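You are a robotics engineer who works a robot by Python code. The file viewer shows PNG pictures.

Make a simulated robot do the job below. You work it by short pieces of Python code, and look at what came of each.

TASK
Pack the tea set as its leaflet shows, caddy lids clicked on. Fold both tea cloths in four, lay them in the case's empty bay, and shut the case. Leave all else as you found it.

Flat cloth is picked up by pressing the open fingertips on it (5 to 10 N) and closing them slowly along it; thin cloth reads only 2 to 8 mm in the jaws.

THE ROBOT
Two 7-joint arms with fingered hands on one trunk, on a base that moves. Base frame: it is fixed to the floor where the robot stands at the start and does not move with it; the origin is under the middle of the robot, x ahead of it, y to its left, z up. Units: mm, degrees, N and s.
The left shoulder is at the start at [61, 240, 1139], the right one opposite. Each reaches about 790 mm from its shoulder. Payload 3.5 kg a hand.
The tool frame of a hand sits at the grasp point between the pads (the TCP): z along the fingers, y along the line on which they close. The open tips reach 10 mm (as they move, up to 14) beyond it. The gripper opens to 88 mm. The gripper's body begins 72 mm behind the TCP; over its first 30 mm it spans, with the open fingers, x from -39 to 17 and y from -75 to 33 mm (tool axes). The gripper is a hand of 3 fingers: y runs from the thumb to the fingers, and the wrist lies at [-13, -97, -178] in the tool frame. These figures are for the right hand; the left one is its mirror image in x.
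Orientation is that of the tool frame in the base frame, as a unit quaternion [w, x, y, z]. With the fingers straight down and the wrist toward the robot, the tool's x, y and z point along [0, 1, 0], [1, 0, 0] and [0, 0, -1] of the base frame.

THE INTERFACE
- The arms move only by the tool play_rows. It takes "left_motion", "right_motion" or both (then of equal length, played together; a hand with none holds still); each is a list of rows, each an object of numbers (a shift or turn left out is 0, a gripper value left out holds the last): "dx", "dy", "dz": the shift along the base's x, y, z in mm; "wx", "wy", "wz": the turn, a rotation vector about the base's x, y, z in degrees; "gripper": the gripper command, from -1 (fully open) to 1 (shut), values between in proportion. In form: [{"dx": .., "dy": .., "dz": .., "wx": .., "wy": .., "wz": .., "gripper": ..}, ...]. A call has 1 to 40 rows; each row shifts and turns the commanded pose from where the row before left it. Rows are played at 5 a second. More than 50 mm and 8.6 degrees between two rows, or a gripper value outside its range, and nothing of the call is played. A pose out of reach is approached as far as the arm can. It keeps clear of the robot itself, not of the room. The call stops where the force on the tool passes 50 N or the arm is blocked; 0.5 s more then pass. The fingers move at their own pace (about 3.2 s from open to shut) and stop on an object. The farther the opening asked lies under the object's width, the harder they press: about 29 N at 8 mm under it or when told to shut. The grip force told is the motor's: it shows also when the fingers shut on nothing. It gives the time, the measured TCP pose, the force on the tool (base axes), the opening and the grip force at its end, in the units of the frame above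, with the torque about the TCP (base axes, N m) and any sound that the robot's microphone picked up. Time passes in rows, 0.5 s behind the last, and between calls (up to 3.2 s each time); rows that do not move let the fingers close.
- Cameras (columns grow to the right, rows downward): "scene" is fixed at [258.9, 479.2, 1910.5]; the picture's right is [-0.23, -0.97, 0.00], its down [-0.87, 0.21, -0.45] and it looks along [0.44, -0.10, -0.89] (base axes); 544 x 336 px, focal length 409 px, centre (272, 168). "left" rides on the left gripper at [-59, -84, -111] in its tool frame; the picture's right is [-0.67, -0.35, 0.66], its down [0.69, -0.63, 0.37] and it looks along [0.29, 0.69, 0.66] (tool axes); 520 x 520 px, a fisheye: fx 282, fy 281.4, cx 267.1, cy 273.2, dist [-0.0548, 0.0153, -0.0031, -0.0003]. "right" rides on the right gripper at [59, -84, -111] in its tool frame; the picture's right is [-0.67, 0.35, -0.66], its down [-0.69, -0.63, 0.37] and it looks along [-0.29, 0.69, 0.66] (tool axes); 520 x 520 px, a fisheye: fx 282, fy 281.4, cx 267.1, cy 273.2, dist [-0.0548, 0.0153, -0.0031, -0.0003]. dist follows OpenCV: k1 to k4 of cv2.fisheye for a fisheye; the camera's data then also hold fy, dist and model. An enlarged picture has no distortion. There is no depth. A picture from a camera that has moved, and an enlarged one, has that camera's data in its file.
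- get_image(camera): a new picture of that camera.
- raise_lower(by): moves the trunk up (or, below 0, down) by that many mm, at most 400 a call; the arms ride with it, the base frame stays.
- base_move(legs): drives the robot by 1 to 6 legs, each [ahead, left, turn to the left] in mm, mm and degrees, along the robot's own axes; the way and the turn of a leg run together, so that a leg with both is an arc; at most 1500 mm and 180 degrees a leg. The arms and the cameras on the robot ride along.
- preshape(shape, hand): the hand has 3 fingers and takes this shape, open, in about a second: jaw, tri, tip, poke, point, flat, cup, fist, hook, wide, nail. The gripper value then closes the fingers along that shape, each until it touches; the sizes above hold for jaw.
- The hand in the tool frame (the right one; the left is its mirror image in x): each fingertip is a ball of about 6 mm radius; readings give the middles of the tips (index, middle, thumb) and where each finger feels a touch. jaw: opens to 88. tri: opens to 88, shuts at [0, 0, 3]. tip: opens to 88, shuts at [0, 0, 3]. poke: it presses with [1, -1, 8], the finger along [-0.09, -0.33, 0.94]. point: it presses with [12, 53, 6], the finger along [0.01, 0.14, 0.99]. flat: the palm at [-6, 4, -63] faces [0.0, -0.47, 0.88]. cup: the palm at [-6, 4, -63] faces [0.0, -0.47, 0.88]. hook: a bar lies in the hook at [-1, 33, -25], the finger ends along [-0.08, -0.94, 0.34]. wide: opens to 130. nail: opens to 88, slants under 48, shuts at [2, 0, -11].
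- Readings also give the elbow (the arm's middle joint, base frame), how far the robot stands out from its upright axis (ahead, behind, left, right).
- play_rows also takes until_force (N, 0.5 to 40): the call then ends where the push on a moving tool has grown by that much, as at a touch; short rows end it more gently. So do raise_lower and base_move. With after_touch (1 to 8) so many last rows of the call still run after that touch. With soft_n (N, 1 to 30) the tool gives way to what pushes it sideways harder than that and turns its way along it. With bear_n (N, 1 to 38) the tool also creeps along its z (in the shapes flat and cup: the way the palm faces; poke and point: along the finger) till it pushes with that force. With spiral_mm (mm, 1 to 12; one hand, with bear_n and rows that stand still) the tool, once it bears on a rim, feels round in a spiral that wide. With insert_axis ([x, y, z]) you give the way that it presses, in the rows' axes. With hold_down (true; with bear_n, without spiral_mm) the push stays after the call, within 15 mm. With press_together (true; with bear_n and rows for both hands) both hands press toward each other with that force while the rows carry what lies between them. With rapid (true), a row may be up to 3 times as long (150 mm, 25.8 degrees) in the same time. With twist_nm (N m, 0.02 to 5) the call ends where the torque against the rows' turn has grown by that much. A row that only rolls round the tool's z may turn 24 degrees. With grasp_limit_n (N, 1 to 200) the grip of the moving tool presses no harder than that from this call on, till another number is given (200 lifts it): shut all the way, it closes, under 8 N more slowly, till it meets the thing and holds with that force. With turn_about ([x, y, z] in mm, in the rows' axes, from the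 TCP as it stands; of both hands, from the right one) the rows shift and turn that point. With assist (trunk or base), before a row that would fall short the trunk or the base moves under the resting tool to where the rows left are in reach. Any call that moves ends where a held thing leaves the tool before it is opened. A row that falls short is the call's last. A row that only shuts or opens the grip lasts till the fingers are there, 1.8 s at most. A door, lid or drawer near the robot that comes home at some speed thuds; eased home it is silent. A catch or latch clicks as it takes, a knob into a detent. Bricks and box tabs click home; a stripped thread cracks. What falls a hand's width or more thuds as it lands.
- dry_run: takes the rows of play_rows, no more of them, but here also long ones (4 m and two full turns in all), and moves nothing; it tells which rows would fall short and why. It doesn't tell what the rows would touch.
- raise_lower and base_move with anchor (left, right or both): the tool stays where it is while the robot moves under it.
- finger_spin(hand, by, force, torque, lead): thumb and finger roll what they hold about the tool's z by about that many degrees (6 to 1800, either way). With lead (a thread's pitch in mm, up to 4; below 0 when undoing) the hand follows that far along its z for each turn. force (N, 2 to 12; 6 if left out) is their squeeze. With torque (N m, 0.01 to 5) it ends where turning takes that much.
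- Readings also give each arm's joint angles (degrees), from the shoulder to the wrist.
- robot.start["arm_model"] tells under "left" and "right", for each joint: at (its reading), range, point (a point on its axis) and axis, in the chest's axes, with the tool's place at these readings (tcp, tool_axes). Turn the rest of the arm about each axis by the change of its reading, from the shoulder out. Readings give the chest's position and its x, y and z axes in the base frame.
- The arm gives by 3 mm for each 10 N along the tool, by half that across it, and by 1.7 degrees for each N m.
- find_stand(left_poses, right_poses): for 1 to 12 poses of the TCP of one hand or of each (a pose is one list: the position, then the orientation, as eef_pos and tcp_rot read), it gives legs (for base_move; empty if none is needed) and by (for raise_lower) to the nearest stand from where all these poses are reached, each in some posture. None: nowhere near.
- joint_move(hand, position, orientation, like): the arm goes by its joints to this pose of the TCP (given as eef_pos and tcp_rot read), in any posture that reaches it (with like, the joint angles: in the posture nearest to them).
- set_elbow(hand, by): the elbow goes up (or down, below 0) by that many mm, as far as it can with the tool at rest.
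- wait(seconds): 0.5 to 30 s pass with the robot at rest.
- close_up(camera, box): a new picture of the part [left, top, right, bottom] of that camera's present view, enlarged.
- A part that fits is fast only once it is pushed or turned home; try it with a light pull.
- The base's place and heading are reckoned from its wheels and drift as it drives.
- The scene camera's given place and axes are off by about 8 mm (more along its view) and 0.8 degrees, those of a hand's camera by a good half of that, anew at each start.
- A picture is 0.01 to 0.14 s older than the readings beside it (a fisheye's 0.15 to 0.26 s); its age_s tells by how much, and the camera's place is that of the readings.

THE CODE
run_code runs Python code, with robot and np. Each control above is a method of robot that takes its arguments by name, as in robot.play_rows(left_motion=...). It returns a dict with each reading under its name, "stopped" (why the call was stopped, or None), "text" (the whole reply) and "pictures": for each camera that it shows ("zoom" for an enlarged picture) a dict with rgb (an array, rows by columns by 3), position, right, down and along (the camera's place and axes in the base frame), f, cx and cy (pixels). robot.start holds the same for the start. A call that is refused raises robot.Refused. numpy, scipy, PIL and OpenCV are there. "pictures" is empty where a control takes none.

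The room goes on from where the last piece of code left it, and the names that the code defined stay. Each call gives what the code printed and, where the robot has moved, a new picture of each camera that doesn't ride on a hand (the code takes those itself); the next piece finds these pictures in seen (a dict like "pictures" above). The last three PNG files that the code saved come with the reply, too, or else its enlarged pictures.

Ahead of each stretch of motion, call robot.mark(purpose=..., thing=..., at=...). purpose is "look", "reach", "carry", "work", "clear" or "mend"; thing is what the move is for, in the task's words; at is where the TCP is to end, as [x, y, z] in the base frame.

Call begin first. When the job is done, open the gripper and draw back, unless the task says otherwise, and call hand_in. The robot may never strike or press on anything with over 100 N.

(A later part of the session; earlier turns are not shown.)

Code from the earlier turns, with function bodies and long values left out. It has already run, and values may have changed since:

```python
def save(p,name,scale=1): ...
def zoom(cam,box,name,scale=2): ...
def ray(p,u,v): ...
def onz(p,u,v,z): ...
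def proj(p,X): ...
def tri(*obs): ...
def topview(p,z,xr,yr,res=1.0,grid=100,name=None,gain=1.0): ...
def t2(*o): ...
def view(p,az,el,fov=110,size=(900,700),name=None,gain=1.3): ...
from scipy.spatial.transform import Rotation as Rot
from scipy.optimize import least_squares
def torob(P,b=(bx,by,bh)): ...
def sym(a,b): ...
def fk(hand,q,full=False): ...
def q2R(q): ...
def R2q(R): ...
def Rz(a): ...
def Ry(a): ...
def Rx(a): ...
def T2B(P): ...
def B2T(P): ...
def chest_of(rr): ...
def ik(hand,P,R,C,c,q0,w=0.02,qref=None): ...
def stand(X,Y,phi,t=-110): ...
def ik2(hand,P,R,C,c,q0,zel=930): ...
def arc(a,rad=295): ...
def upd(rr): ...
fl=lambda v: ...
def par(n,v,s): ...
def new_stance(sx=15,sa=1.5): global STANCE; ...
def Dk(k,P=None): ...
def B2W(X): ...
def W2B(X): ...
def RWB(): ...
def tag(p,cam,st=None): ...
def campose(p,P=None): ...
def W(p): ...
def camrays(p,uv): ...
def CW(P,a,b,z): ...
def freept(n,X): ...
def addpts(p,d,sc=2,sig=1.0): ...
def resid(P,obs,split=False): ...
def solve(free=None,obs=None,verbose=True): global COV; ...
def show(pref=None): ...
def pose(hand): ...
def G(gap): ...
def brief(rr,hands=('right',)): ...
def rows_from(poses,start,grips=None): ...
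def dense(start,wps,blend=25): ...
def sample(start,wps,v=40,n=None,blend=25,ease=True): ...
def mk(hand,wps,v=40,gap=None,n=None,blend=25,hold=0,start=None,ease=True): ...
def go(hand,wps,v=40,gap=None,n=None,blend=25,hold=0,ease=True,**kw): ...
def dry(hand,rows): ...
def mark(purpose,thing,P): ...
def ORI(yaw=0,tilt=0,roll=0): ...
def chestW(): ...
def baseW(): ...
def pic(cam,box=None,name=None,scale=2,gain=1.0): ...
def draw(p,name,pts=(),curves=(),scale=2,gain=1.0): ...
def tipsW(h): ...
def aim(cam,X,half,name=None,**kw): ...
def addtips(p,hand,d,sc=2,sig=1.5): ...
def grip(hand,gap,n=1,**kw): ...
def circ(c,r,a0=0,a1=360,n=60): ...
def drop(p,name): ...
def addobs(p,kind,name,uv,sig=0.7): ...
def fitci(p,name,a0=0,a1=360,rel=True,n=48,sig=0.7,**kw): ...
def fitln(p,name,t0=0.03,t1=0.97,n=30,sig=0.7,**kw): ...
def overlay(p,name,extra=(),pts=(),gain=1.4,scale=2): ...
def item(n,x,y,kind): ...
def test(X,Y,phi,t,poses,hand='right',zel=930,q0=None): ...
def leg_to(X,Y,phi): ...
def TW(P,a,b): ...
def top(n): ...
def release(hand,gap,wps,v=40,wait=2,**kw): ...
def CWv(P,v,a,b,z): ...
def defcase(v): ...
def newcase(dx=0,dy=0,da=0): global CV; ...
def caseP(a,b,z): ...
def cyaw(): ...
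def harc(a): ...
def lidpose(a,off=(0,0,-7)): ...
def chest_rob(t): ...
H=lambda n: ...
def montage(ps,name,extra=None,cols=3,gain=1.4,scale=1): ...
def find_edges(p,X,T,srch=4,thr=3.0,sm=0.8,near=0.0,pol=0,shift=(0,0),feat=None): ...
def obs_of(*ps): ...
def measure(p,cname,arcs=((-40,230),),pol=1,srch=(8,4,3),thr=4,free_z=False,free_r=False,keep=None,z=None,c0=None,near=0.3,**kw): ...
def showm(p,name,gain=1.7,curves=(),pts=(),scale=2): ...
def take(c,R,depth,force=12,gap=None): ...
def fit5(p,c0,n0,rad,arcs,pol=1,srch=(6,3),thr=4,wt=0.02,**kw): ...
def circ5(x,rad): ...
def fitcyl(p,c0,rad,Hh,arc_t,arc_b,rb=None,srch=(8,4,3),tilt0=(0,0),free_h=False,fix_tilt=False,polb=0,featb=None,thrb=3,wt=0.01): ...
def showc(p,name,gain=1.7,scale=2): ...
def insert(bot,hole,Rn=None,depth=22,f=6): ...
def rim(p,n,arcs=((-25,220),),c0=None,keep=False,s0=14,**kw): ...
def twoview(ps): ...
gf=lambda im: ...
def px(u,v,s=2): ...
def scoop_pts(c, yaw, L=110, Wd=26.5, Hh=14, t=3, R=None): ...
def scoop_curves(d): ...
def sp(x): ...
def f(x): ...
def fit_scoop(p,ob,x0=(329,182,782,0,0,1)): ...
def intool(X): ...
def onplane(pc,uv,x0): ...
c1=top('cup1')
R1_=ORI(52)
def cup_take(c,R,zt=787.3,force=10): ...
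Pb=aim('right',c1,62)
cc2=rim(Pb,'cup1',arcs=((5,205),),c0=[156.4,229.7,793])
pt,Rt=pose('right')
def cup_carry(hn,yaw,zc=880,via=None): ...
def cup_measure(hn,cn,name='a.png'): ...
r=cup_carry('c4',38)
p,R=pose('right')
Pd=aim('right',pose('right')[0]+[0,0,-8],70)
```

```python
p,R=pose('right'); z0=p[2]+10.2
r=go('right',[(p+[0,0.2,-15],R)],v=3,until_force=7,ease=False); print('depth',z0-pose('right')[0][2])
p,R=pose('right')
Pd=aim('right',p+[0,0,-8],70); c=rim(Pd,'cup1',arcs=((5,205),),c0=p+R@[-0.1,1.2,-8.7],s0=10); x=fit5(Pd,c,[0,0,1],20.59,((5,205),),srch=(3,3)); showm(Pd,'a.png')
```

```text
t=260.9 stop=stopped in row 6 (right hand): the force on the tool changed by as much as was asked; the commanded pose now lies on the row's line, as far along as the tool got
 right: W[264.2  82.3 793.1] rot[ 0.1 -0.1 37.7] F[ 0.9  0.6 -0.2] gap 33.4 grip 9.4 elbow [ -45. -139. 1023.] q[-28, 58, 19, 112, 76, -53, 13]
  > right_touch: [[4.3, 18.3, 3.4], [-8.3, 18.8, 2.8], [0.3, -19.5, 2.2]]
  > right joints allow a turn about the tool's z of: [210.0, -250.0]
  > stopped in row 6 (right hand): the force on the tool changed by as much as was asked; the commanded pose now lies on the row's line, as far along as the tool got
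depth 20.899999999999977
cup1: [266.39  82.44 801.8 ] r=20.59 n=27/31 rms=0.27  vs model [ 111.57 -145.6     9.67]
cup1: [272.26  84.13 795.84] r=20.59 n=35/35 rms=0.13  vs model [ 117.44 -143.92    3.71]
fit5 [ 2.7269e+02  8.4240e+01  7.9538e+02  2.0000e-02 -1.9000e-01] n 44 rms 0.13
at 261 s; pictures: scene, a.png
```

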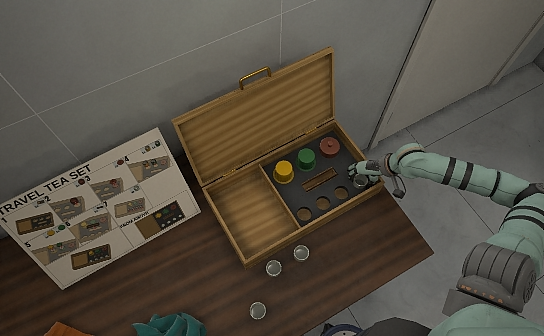

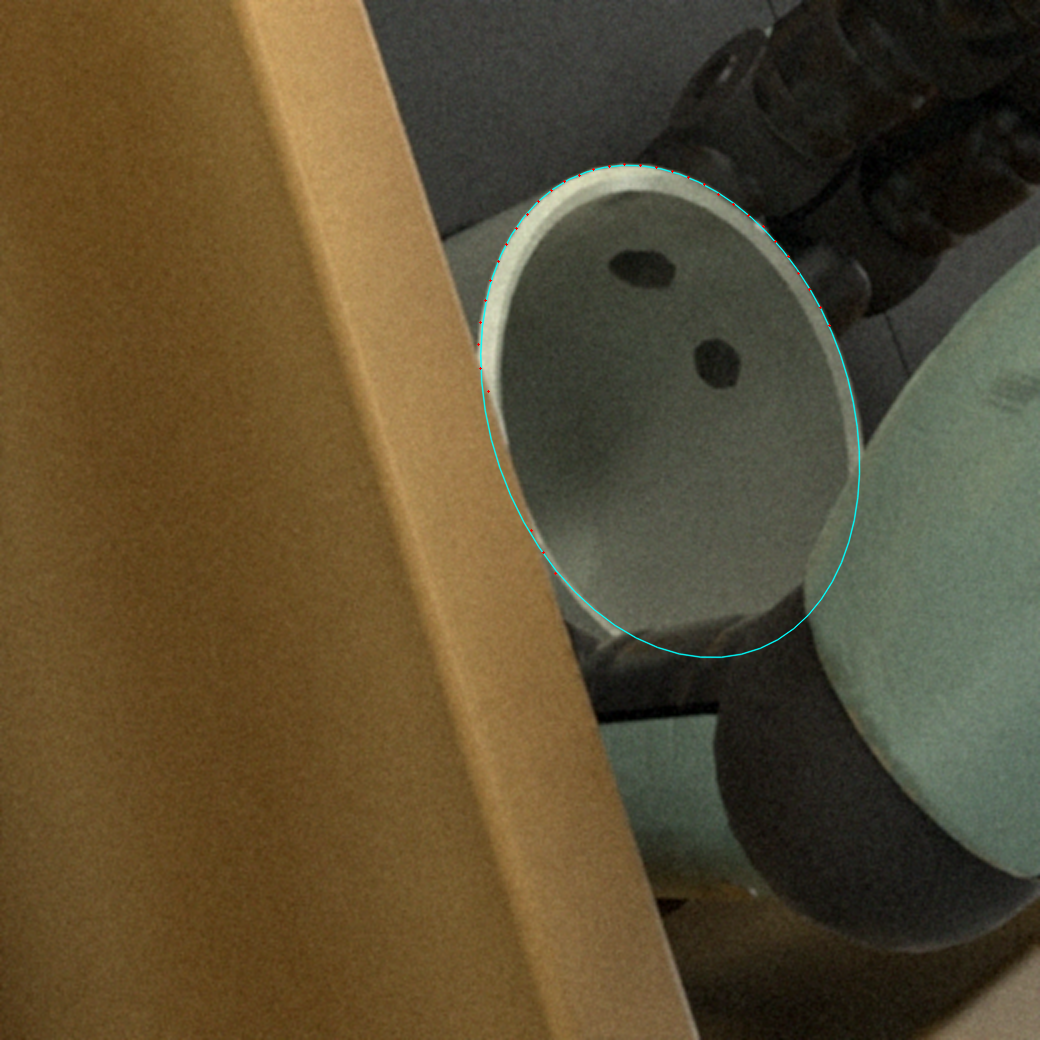

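```python
def cup_release(gap=46):
    p,R=pose('right'); mark('clear','cup',p+[0,0,45])
    M=[dict(dz=0.6,gripper=G(gap)),{},{},dict(dz=6),dict(dz=16),dict(dz=22)]
    return brief(robot.play_rows(right_motion=M))
def cup_reach(cn,yaw,via=(),zc=868,name='a.png'):
    p,R=pose('right'); c=top(cn)+[1.3,1.3,0.8]; Rn=ORI(yaw)
    wps=[(np.r_[p[:2]+0.08*(c[:2]-p[:2]),zc],R)]+list(via)+[(np.r_[c[:2],zc-2],Rn),(c+[0,0,30],Rn)]
    rows=mk('right',wps,v=38,hold=2,gap=56,blend=18); d=robot.dry_run(right_motion=rows)
    if 'every row is in reach' not in d['text']: print(d['text']); return None
    mark('reach','cup',c-[0,0,5]); r=brief(robot.play_rows(right_motion=rows))
    P=aim('right',c,62); c_=measure(P,cn,arcs=((-35,230),),c0=c,srch=(20,10,5)); P['meas'].pop(); c_=rim(P,cn,arcs=((-35,230),),c0=c_,s0=8); showm(P,name)
    return P,c_,Rn
r=cup_release()
zc=aim('scene',H('c4'),30); draw(zc,'b.png',gain=1.6)
out=cup_reach('cup2',72)
```

```text
t=263.3 stop=None
 right: W[263.9  82.5 837.6] rot[ 0.1 -0.2 37.9] F[-0.2 -0.4 -1.8] gap 45.6 grip 0.0 elbow [ -41. -150. 1053.] q[-32, 63, 25, 117, 81, -56, 18]
  > right joints allow a turn about the tool's z of: [90.0, -250.0]
t=266.1 stop=None
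 right: W[166.9 348.7 822.7] rot[-0.3  0.1 71.8] F[-0.5 -0.5 -0.9] gap 54.4 grip 0.1 elbow [ 90. -29. 981.] q[15, 58, -24, 128, 67, -72, 33]
  > left_mean force: [0.48, 0.8, 0.29]
  > right_mean force: [-0.66, -0.5, -1.32]
  > right joints allow a turn about the tool's z of: [110.0, -270.0]
cup2: [168.18 348.93 792.93] r=20.59 n=53/53 rms=0.12  vs model [2.31 1.75 0.8 ]
cup2: [168.18 348.93 792.93] r=20.59 n=53/53 rms=0.12  vs model [2.31 1.75 0.8 ]
cup2: [167.93 348.65 793.44] r=20.59 n=53/53 rms=0.10  vs model [2.06 1.47 1.31]
at 266 s; pictures: scene, b.png, a.png
```

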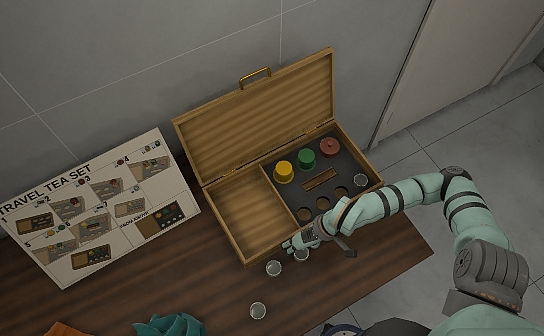

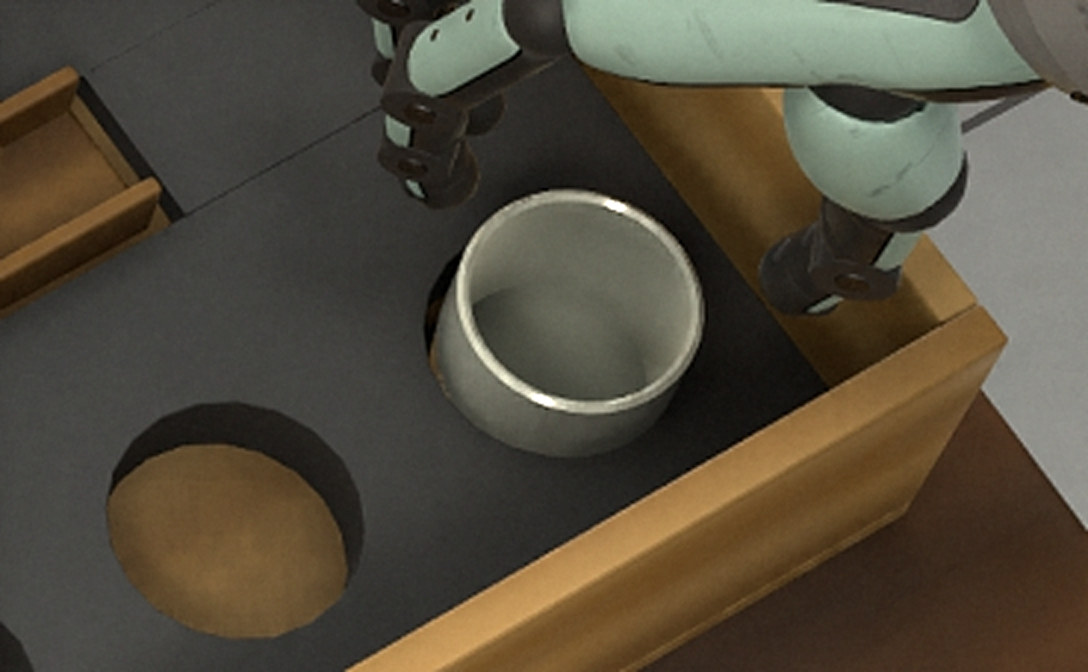

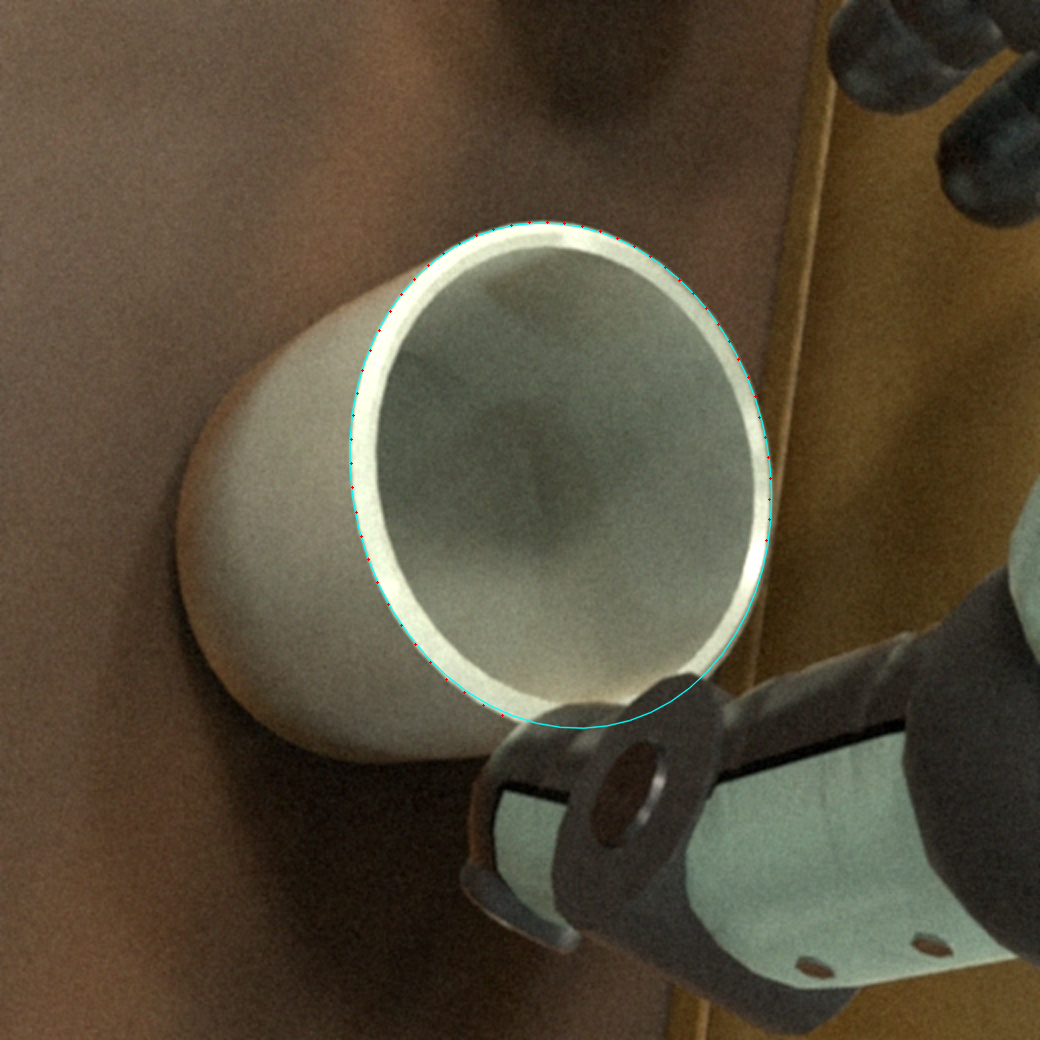

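```python
P,c_,Rn=out
if cup_take(c_+[0.2,0.2,0],Rn):
    r=cup_carry('c3',42)
    if r:
        Pc,c,x,hh=cup_measure('c3','cup2')
        Pe=aim('right',np.array(H('c4'))+[0,0,10],50); draw(Pe,'b.png',gain=1.6)
```

```text
t=268.0 stop=None
 right: W[167.  348.4 787.7] rot[ 0.2  0.  71.8] F[-1.1 -0.2 -1. ] gap 54.4 grip 0.0 elbow [ 75. -27. 961.] q[12, 54, -25, 124, 63, -68, 28]
  > right joints allow a turn about the tool's z of: [110.0, -260.0]
t=269.9 stop=None
 right: W[167.  348.3 787.6] rot[ 0.2  0.  71.7] F[-1.1 -0.3 -1. ] gap 33.8 grip 8.0 elbow [ 75. -27. 961.] q[12, 54, -25, 124, 63, -68, 28]
  > left_mean force: [0.0, 0.87, -0.17]
  > right_mean force: [-1.1, -0.59, -0.99]
  > right_touch: [[5.3, 19.0, 2.3], [-7.5, 16.7, 3.6], [-0.1, -20.9, 2.2]]
  > right joints allow a turn about the tool's z of: [110.0, -260.0]
t=272.9 stop=None
 right: W[261.9 148.5 833.8] rot[ 0.2 -0.3 42.2] F[ 0.7 -0.6 -0.9] gap 32.0 grip 10.0 elbow [  -2. -132. 1041.] q[-21, 66, 14, 120, 74, -58, 27]
  > left_mean force: [-0.95, 1.29, 0.06]
  > right_mean force: [0.6, -0.73, -1.54]
  > right_touch: [[5.2, 19.0, 3.4], [-7.3, 15.7, 2.7], [0.7, -20.6, 2.0]]
  > right joints allow a turn about the tool's z of: [90.0, -260.0]
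cup2: [261.88 149.34 841.11] r=20.59 n=40/40 rms=0.09  vs model [  96.   -197.84   48.97]
cup2: [262.28 149.51 840.62] r=20.59 n=40/40 rms=0.07  vs model [  96.4  -197.67   48.49]
fit5 [ 2.6120e+02  1.4915e+02  8.4197e+02 -8.7000e-01  3.7000e-01] n 50 rms 0.04
hc3@1: [263.98 147.99 783.82] r=21.42 n=22/23 rms=0.13  vs model [-0.02 -0.85  0.  ]
rim in tool [ 0.54  1.03 -6.82]
at 273 s; pictures: scene, a.png, b.png
```

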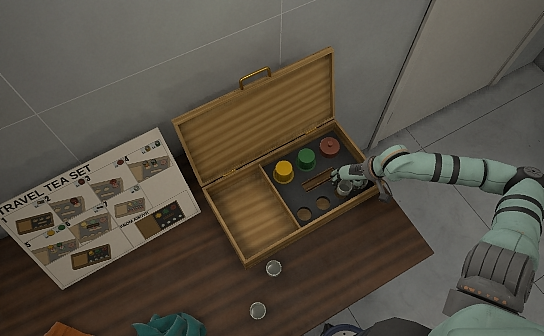

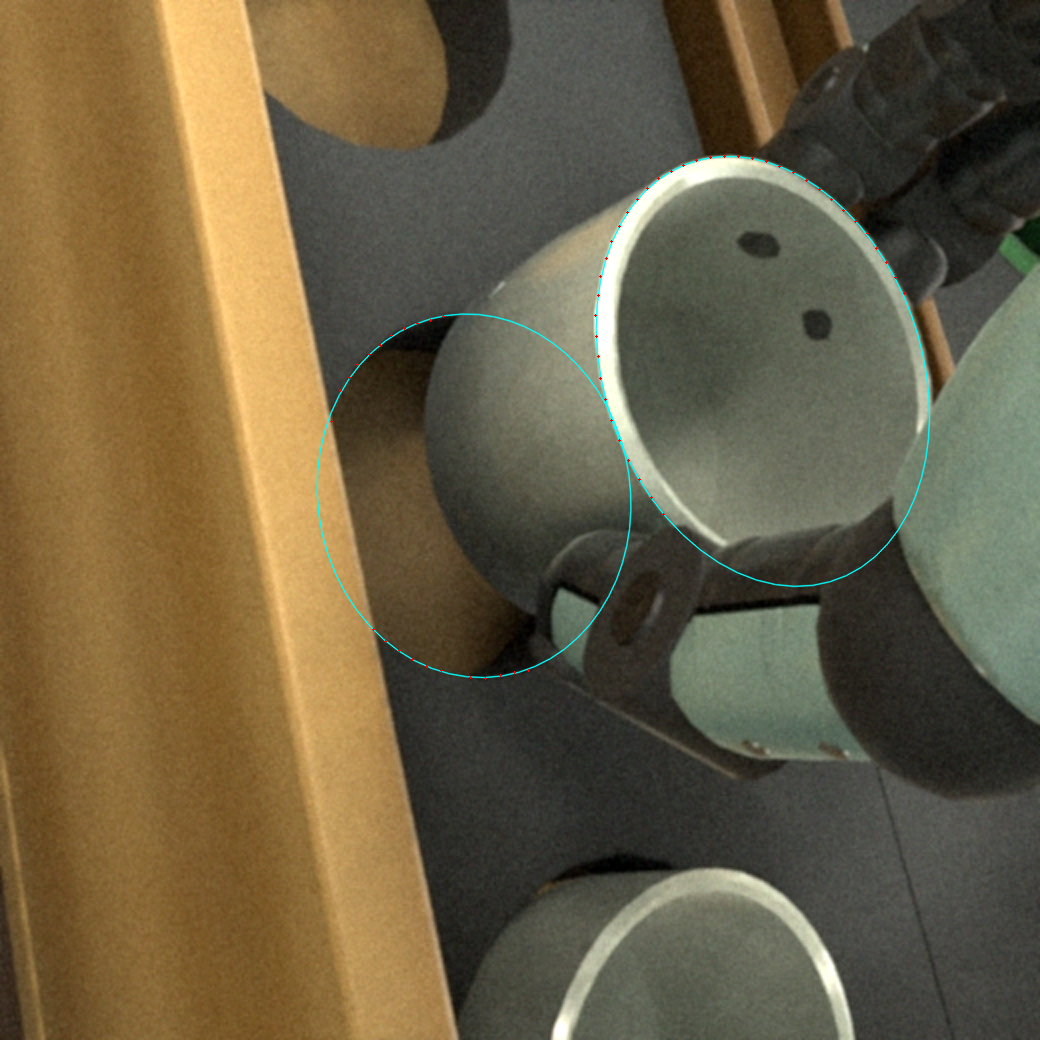

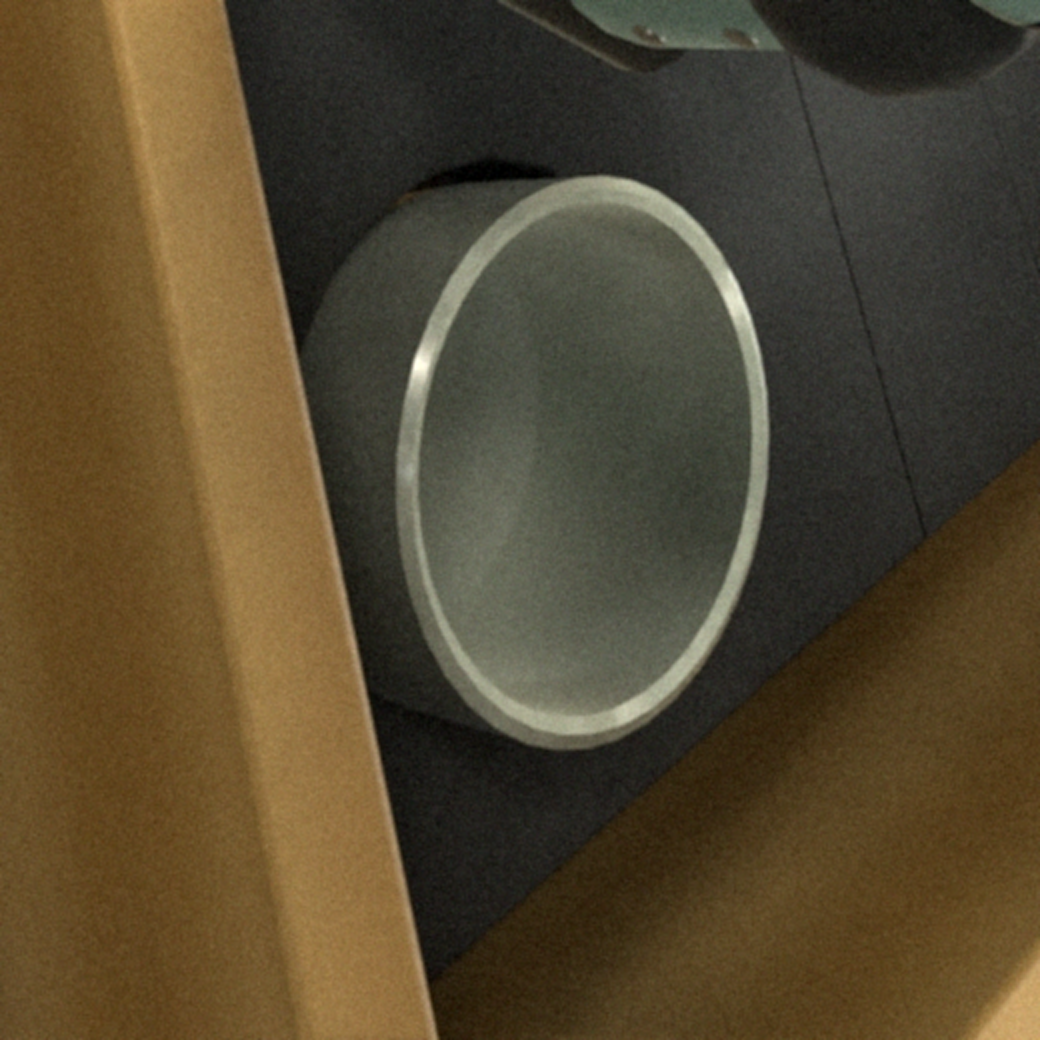

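```python
c4_=rim(Pe,'cup1',arcs=((0,355),),c0=np.array(H('c4'))+[0,0,16],s0=25); fit5(Pe,c4_,[0,0,1],20.59,((0,355),),srch=(4,3))
def cup_insert(c,hh):
    p,R=pose('right'); bot=np.r_[c[:2]+[0.3,0.1],p[2]-30.4]
    d=insert(bot,np.r_[hh[:2],783.8],depth=21,f=7)
    if d<18.5:
        q,R=pose('right'); z0=q[2]+d
        go('right',[(np.r_[q[:2],z0-25],R)],v=3,until_force=8,ease=False); d=z0-pose('right')[0][2]; print('depth',round(d,1))
    return d
d=cup_insert(c,hh+[0,0.3,0])
```

```text
cup1: [265.7   82.21 799.82] r=20.59 n=71/71 rms=0.18  vs model [ 110.88 -145.83    7.68]
cup1: [265.19  82.33 800.49] r=20.59 n=71/71 rms=0.07  vs model [ 110.37 -145.72    8.35]
fit5 [2.6480e+02 8.2530e+01 8.0108e+02 1.2000e-01 5.8000e-01] n 88 rms 0.04
t=274.0 stop=None
 right: W[263.9 147.  818.4] rot[ 0.2 -0.2 42.3] F[-0.2 -0.5 -0.8] gap 32.0 grip 9.8 elbow [  -4. -129. 1032.] q[-20, 64, 12, 118, 73, -57, 25]
  > right_touch: [[4.8, 19.1, 3.2], [-7.4, 15.5, 3.7], [-0.7, -20.9, 1.7]]
  > right joints allow a turn about the tool's z of: [210.0, -260.0]
err [-0.61  0.18 -0.2 ]
t=276.2 stop=stopped in row 8 (right hand): the force on the tool changed by as much as was asked; the commanded pose now lies on the row's line, as far along as the tool got
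 right: W[263.5 147.  793.3] rot[ 0.1 -0.2 42.3] F[1.3 0.7 0.7] gap 32.0 grip 9.5 elbow [  -7. -124. 1017.] q[-19, 62, 8, 116, 70, -55, 23]
  > right_touch: [[4.8, 19.8, 3.0], [-8.4, 16.6, 5.4], [-1.0, -20.3, 2.8]]
  > right joints allow a turn about the tool's z of: [210.0, -250.0]
  > stopped in row 8 (right hand): the force on the tool changed by as much as was asked; the commanded pose now lies on the row's line, as far along as the tool got
depth 20.9
at 276 s; pictures: scene
```

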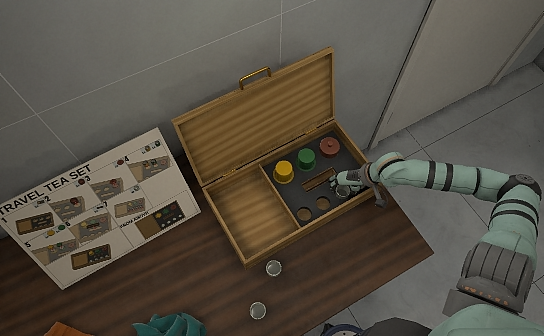

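```python
r=cup_release()
out=cup_reach('cup3',72,name='b.png')
P,c_,Rn=out
if np.linalg.norm(c_-top('cup3'))<6 and cup_take(c_+[0.2,0.2,0],Rn):
    r=cup_carry('c2',42)
    if r:
        Pc,c,x,hh=cup_measure('c2','cup3')
```

```text
t=278.7 stop=None
 right: W[262.8 146.9 837.4] rot[ 0.2 -0.2 42.2] F[-0.1 -0.2 -1.6] gap 46.2 grip 0.0 elbow [  -0. -134. 1048.] q[-22, 67, 15, 120, 75, -58, 27]
  > right joints allow a turn about the tool's z of: [210.0, -260.0]
t=282.0 stop=None
 right: W[168.3 434.9 822.9] rot[-0.   0.1 71.8] F[ 0.6 -0.5 -0.3] gap 56.2 grip 0.0 elbow [119.  55. 955.] q[30, 47, -34, 119, 64, -80, 40]
  > left_mean force: [-0.09, 1.1, -1.06]
  > right_mean force: [0.34, -0.6, -0.65]
  > right joints allow a turn about the tool's z of: [100.0, -270.0]
cup3: [169.46 434.74 792.93] r=20.59 n=53/53 rms=0.12  vs model [2.62 1.13 0.8 ]
cup3: [169.46 434.74 792.93] r=20.59 n=53/53 rms=0.12  vs model [2.63 1.13 0.8 ]
cup3: [169.19 434.44 793.48] r=20.59 n=53/53 rms=0.09  vs model [2.36 0.83 1.35]
t=283.8 stop=None
 right: W[167.9 434.4 787.6] rot[-0.   0.1 71.8] F[-0.9  0.6 -1.8] gap 56.2 grip 0.0 elbow [105.  54. 942.] q[27, 44, -35, 115, 59, -74, 36]
  > right joints allow a turn about the tool's z of: [100.0, -260.0]
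t=285.9 stop=None
 right: W[168.  434.4 787.6] rot[-0.   0.1 71.8] F[-1.   0.6 -1.7] gap 32.8 grip 8.1 elbow [105.  54. 942.] q[27, 44, -35, 115, 59, -74, 36]
  > left_mean force: [-0.12, 1.02, -1.0]
  > right_mean force: [-1.05, 0.35, -1.68]
  > right_touch: [[3.7, 18.2, 3.1], [-7.9, 16.0, 3.1], [1.8, -21.0, 2.4]]
  > right joints allow a turn about the tool's z of: [100.0, -260.0]
t=288.9 stop=None
 right: W[260.6 213.  833.8] rot[-0.2 -0.3 42.6] F[-0.9 -1.  -1.3] gap 31.2 grip 9.8 elbow [  39. -104. 1026.] q[-8, 67, 1, 123, 66, -64, 42]
  > left_mean force: [-0.47, 1.21, 0.05]
  > right_mean force: [-0.93, -0.98, -0.94]
  > right_touch: [[5.4, 19.5, 3.2], [-6.7, 15.6, 3.0], [0.9, -19.8, 2.0]]
  > right joints allow a turn about the tool's z of: [80.0, -270.0]
cup3: [258.56 216.22 841.11] r=20.59 n=39/40 rms=0.26  vs model [  91.73 -217.38   48.98]
cup3: [259.24 216.54 840.24] r=20.59 n=35/39 rms=0.17  vs model [  92.41 -217.07   48.11]
fit5 [258.17 216.11 841.99  -2.71  -0.88] n 50 rms 0.09
hc2@1: [262.56 212.74 783.82] r=21.42 n=20/20 rms=0.22  vs model [ 0.3  -1.33  0.  ]
rim in tool [ 3.51  1.38 -6.44]
at 289 s; pictures: scene, b.png, a.png
```

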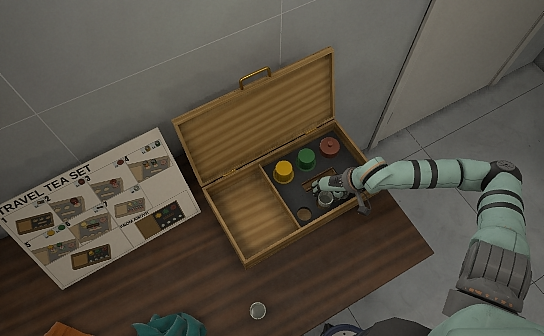

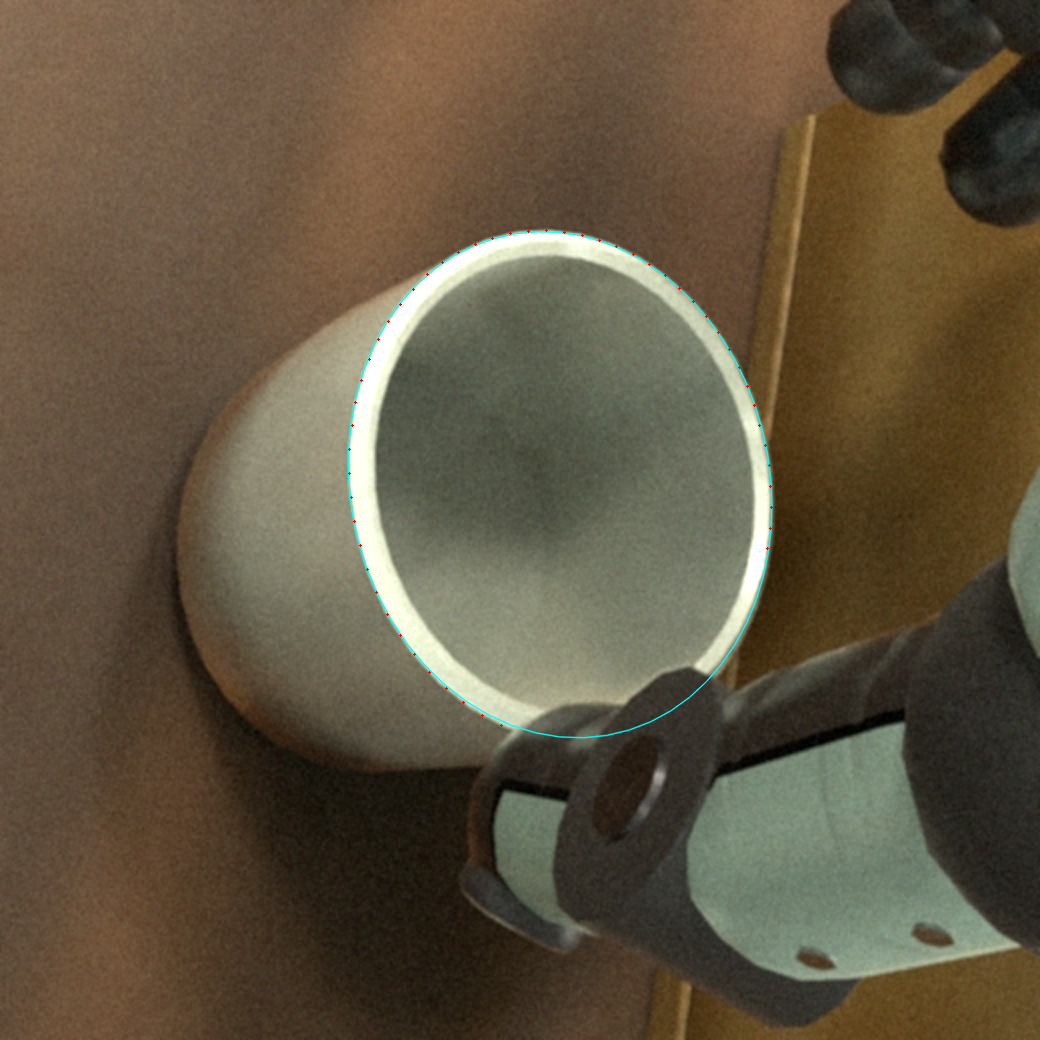

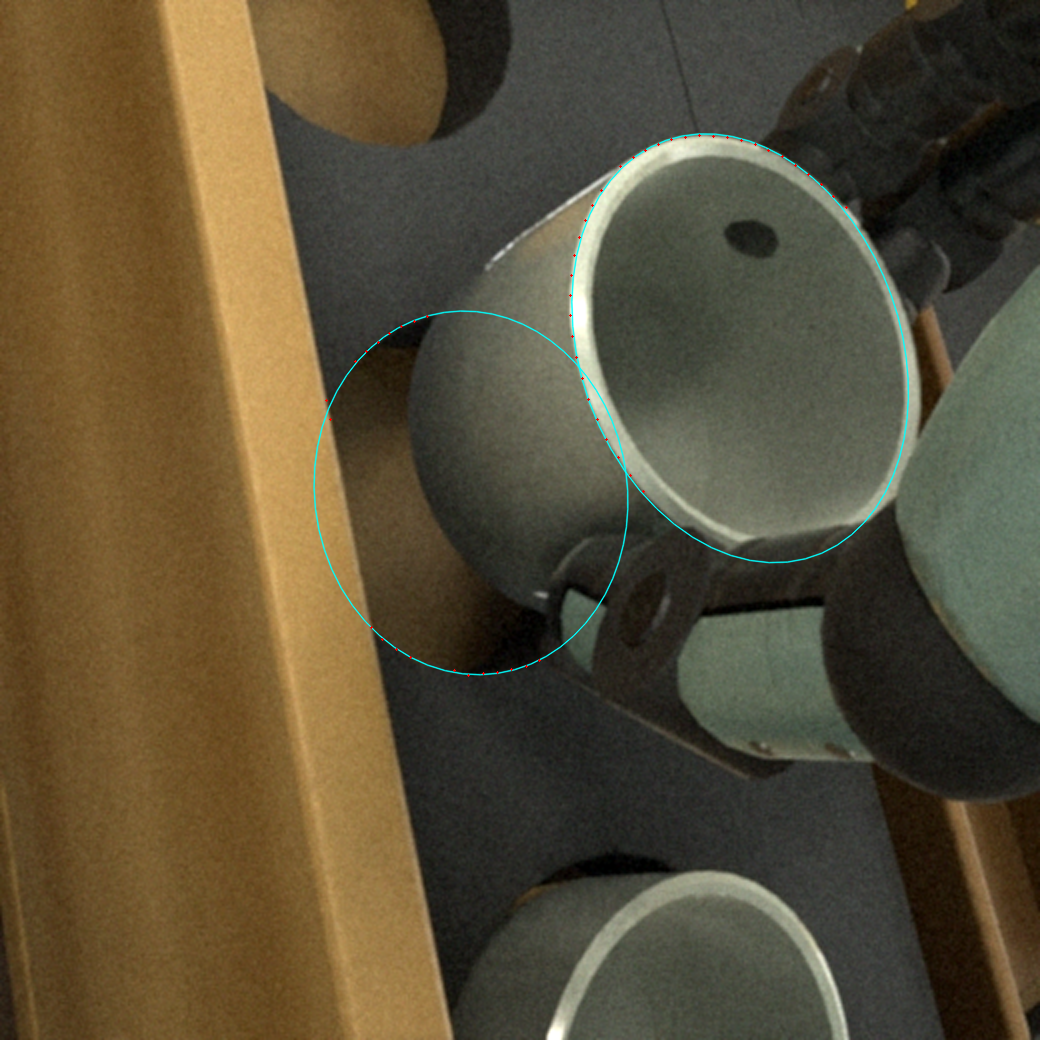

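```python
p,R=pose('right')
Pc=aim('right',p+[0,0,-28],80)
x=fit5(Pc,x[:3],[0,0,1],20.59,((-55,215),),srch=(10,5,3),wt=0.005)
draw(Pc,'a.png',curves=[circ5(x,20.59)],gain=1.7); print((R.T@(x[:3]-p)).round(2))
```

```text
fit5 [258.27 216.15 841.88  -2.75  -0.99] n 67 rms 0.11
[ 3.88  0.41 -8.09]
at 289 s; pictures: a.png
```

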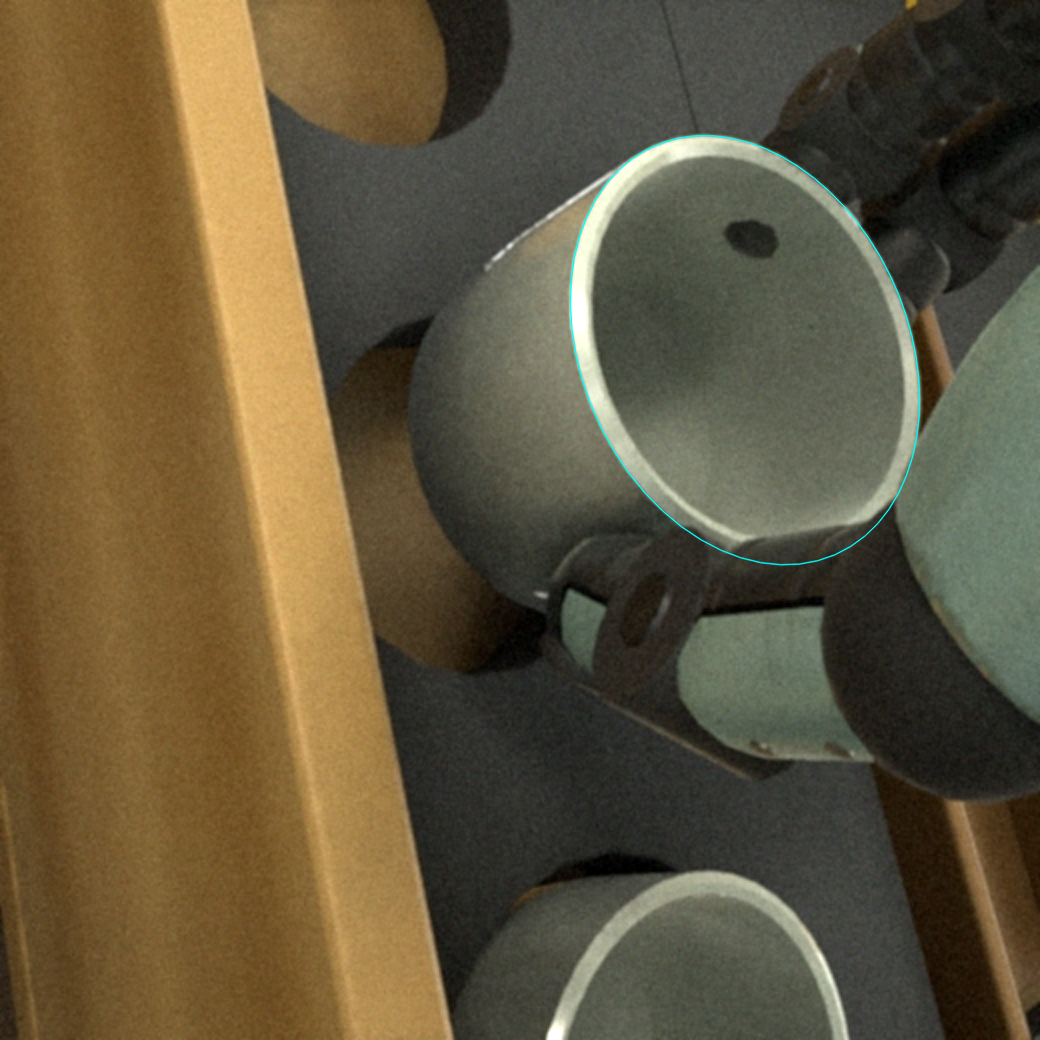

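```python
def cup_insert2(x,hh):
    p,R=pose('right'); Q=Rot.from_rotvec([x[3]-0.0,x[4]-0.3,0],degrees=True).as_matrix()
    top_=x[:3]+[1.0,0.35,-1.2]; bot=top_-37.2*Q[:,2]; print('bottom',bot.round(2),(p[2]-bot[2]).round(1))
    d=insert(bot,np.r_[hh[:2],783.8],Rn=Q.T@R,depth=21,f=7)
    if d<18.5:
        q,R=pose('right'); z0=q[2]+d
        go('right',[(np.r_[q[:2],z0-25],R)],v=3,until_force=8,ease=False); d=z0-pose('right')[0][2]; print('depth',round(d,1))
    return d
d=cup_insert2(x,hh+[0,0.4,0])
```

```text
bottom [260.11 214.72 803.53] 30.3
t=290.5 stop=None
 right: W[263.3 210.4 817.7] rot[ 2.6 -1.1 42.1] F[-1.3 -0.2 -1.2] gap 31.6 grip 10.1 elbow [  32. -104. 1018.] q[-8, 65, 1, 119, 67, -60, 38]
  > right_touch: [[4.9, 18.3, 3.5], [-6.5, 15.6, 3.2], [0.1, -20.3, 2.8]]
  > right joints allow a turn about the tool's z of: [200.0, -260.0]
err [ 0.47 -0.35  0.23]
t=292.1 stop=stopped in row 6 (right hand): the force on the tool changed by as much as was asked; the commanded pose now lies on the row's line, as far along as the tool got
 right: W[264.5 210.2 805.7] rot[ 2.7 -1.  42.5] F[1.5 0.2 1.4] gap 31.2 grip 9.5 elbow [  31. -102. 1012.] q[-8, 64, -1, 118, 66, -58, 35]
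  > right_touch: [[4.8, 19.0, 2.6], [-5.6, 15.4, 2.7], [1.2, -20.0, 3.3]]
  > right joints allow a turn about the tool's z of: [200.0, -260.0]
  > stopped in row 6 (right hand): the force on the tool changed by as much as was asked; the commanded pose now lies on the row's line, as far along as the tool got
depth 8.2
t=294.0 stop=stopped in row 6 (right hand): the force on the tool changed by as much as was asked; the commanded pose now lies on the row's line, as far along as the tool got
 right: W[267.  209.5 795.4] rot[ 2.6 -1.  42.6] F[ 5.6 -2.2  2.8] gap 31.0 grip 10.7 elbow [  30.  -99. 1007.] q[-8, 63, -2, 116, 65, -57, 34]
  > right_touch: [[4.0, 19.6, 3.2], [-7.1, 16.8, 2.4], [1.0, -20.1, 2.9]]
  > right joints allow a turn about the tool's z of: [200.0, -260.0]
  > stopped in row 6 (right hand): the force on the tool changed by as much as was asked; the commanded pose now lies on the row's line, as far along as the tool got
depth 18.5
at 294 s; pictures: scene
```

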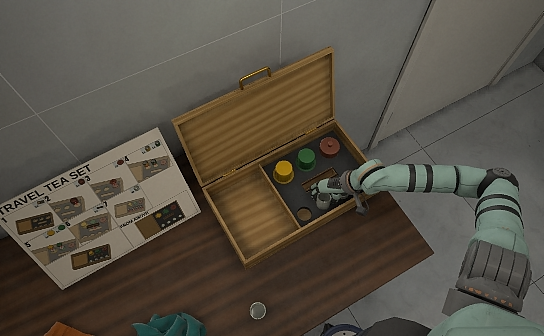

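```python
p,R=pose('right')
Pd=aim('right',p+[0,0,-8],110); draw(Pd,'a.png',gain=1.6)
zc=aim('scene',p,35); draw(zc,'b.png',gain=1.6)
```

```text
at 294 s; pictures: a.png, b.png
```

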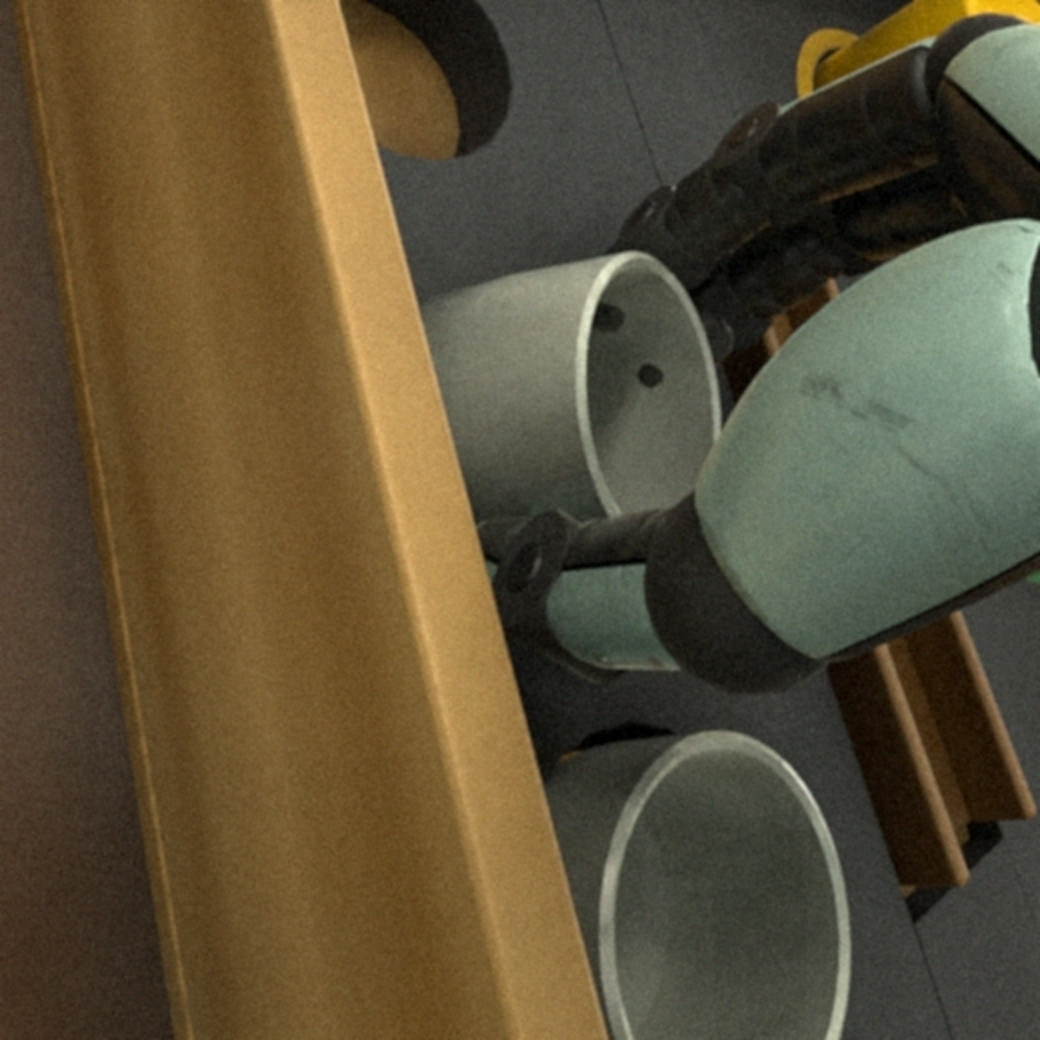

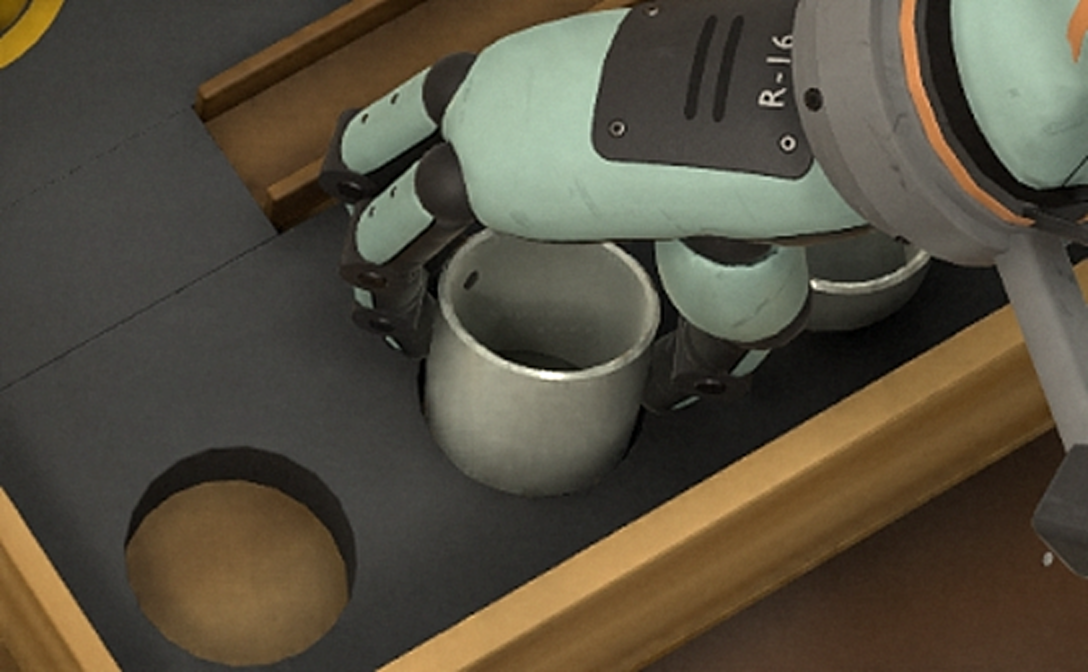

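```python
pts=[(583,400),(590,310),(612,268),(640,252),(680,283),(706,340),(721,410),(600,490),(615,515)]
def fit5pts(obs,x0,rad=20.59):
    def f(x):
        n=Rot.from_rotvec([x[3],x[4],0],degrees=True).as_matrix()[:,2]; e=[]
        for pc,ps in obs:
            for uv in ps:
                o,d=ray(W(pc),*px(*uv)); Y=o+d*(((x[:3]-o)@n)/(d@n)); e.append(np.linalg.norm(Y-x[:3])-rad)
        return np.array(e)
    s=least_squares(f,x0); print(s.x.round(2).tolist(),np.abs(s.fun).max().round(2)); return s.x
xx=fit5pts([(Pd,[(576,390),(586,305),(608,265),(638,251),(682,282),(708,340),(722,410),(590,480),(606,513)])],[270,210,810,0,15])
xs=fit5pts([(zc,[(439,290),(460,245),(470,345),(510,370),(560,380),(620,365),(660,305),(640,258)])],xx)
n=Rot.from_rotvec([xx[3],xx[4],0],degrees=True).as_matrix()[:,2]; print('axis',n.round(2),'in tool',(R.T@n).round(2),'bottom',(xx[:3]-37*n).round(1),'rim in tool',(R.T@(xx[:3]-p)).round(1))
```

```text
[269.47, 208.24, 808.63, 12.62, 18.12] 0.25
[273.85, 203.04, 790.88, 10.26, 16.95] 0.28
axis [ 0.31 -0.21  0.93] in tool [-0.32  0.1  -0.94] bottom [258.1 216.2 774.3] rim in tool [ -2.    1.2 -13.3]
at 294 s; pictures: none, as the robot has not moved
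```

```python
p,R=pose('right')
n=Rot.from_rotvec([xx[3],xx[4],0],degrees=True).as_matrix()[:,2]
u=np.r_[n[:2],0]; u/=np.linalg.norm(u); low=np.cross(np.cross(n,u),n); low/=np.linalg.norm(low); low=low if low[2]<0 else -low
E=xx[:3]-37*n+20.6*low; print('low edge',E.round(1),u.round(2))
Rn=ORI(42); Et=R.T@(E-p); nt=R.T@n
C=np.array([322.,278,783.8]); n2=Rn@nt; u2=np.r_[n2[:2],0]; u2/=np.linalg.norm(u2); th=np.degrees(np.arccos(n2[2])); print('tilt then',th,u2)
Ew=C+20.6*u2; T0=Ew-Rn@Et; print(T0)
mark('mend','cup',T0)
r=go('right',[(p+[-1,0,12],R),(p+[0,0,34],Rn),(np.r_[T0[:2],p[2]+38],Rn),(T0+[0,0,7],Rn)],v=18,blend=8,hold=1)
p,R=pose('right'); Pd=aim('right',p+[0,0,-15],80); x2=fit5(Pd,p+R@[-2,1.2,-13.3],[0,0,1],20.59,((5,205),),srch=(3,)) if 0 else None
cur=p+R@[-2,1.2,-13.3]; nn=R@nt; tl=np.degrees([-np.arcsin(nn[1]),np.arcsin(nn[0])])
draw(Pd,'a.png',curves=[circ5(np.r_[cur,tl],20.59),circ5(np.r_[cur-37*nn,tl],20.59)],gain=1.6)
```

```text
low edge [273.7 205.3 766.6] [ 0.82 -0.57  0.  ]
tilt then 19.83229013279284 [ 0.85465352 -0.51919877  0.        ]
[332.43782791 272.89652799 812.25931362]
t=296.3 stop=None
 right: W[329.3 274.1 817.6] rot[ 0.5 -0.2 41.8] F[ 0.1 -1.6 -1.7] gap 31.6 grip 10.4 elbow [ 97. -36. 997.] q[15, 61, -13, 106, 67, -67, 39]
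  > right_touch: [[4.0, 19.5, 2.0], [-6.0, 16.1, 2.9], [0.5, -20.3, 3.1]]
  > right joints allow a turn about the tool's z of: [170.0, -260.0]
at 296 s; pictures: scene, a.png
```

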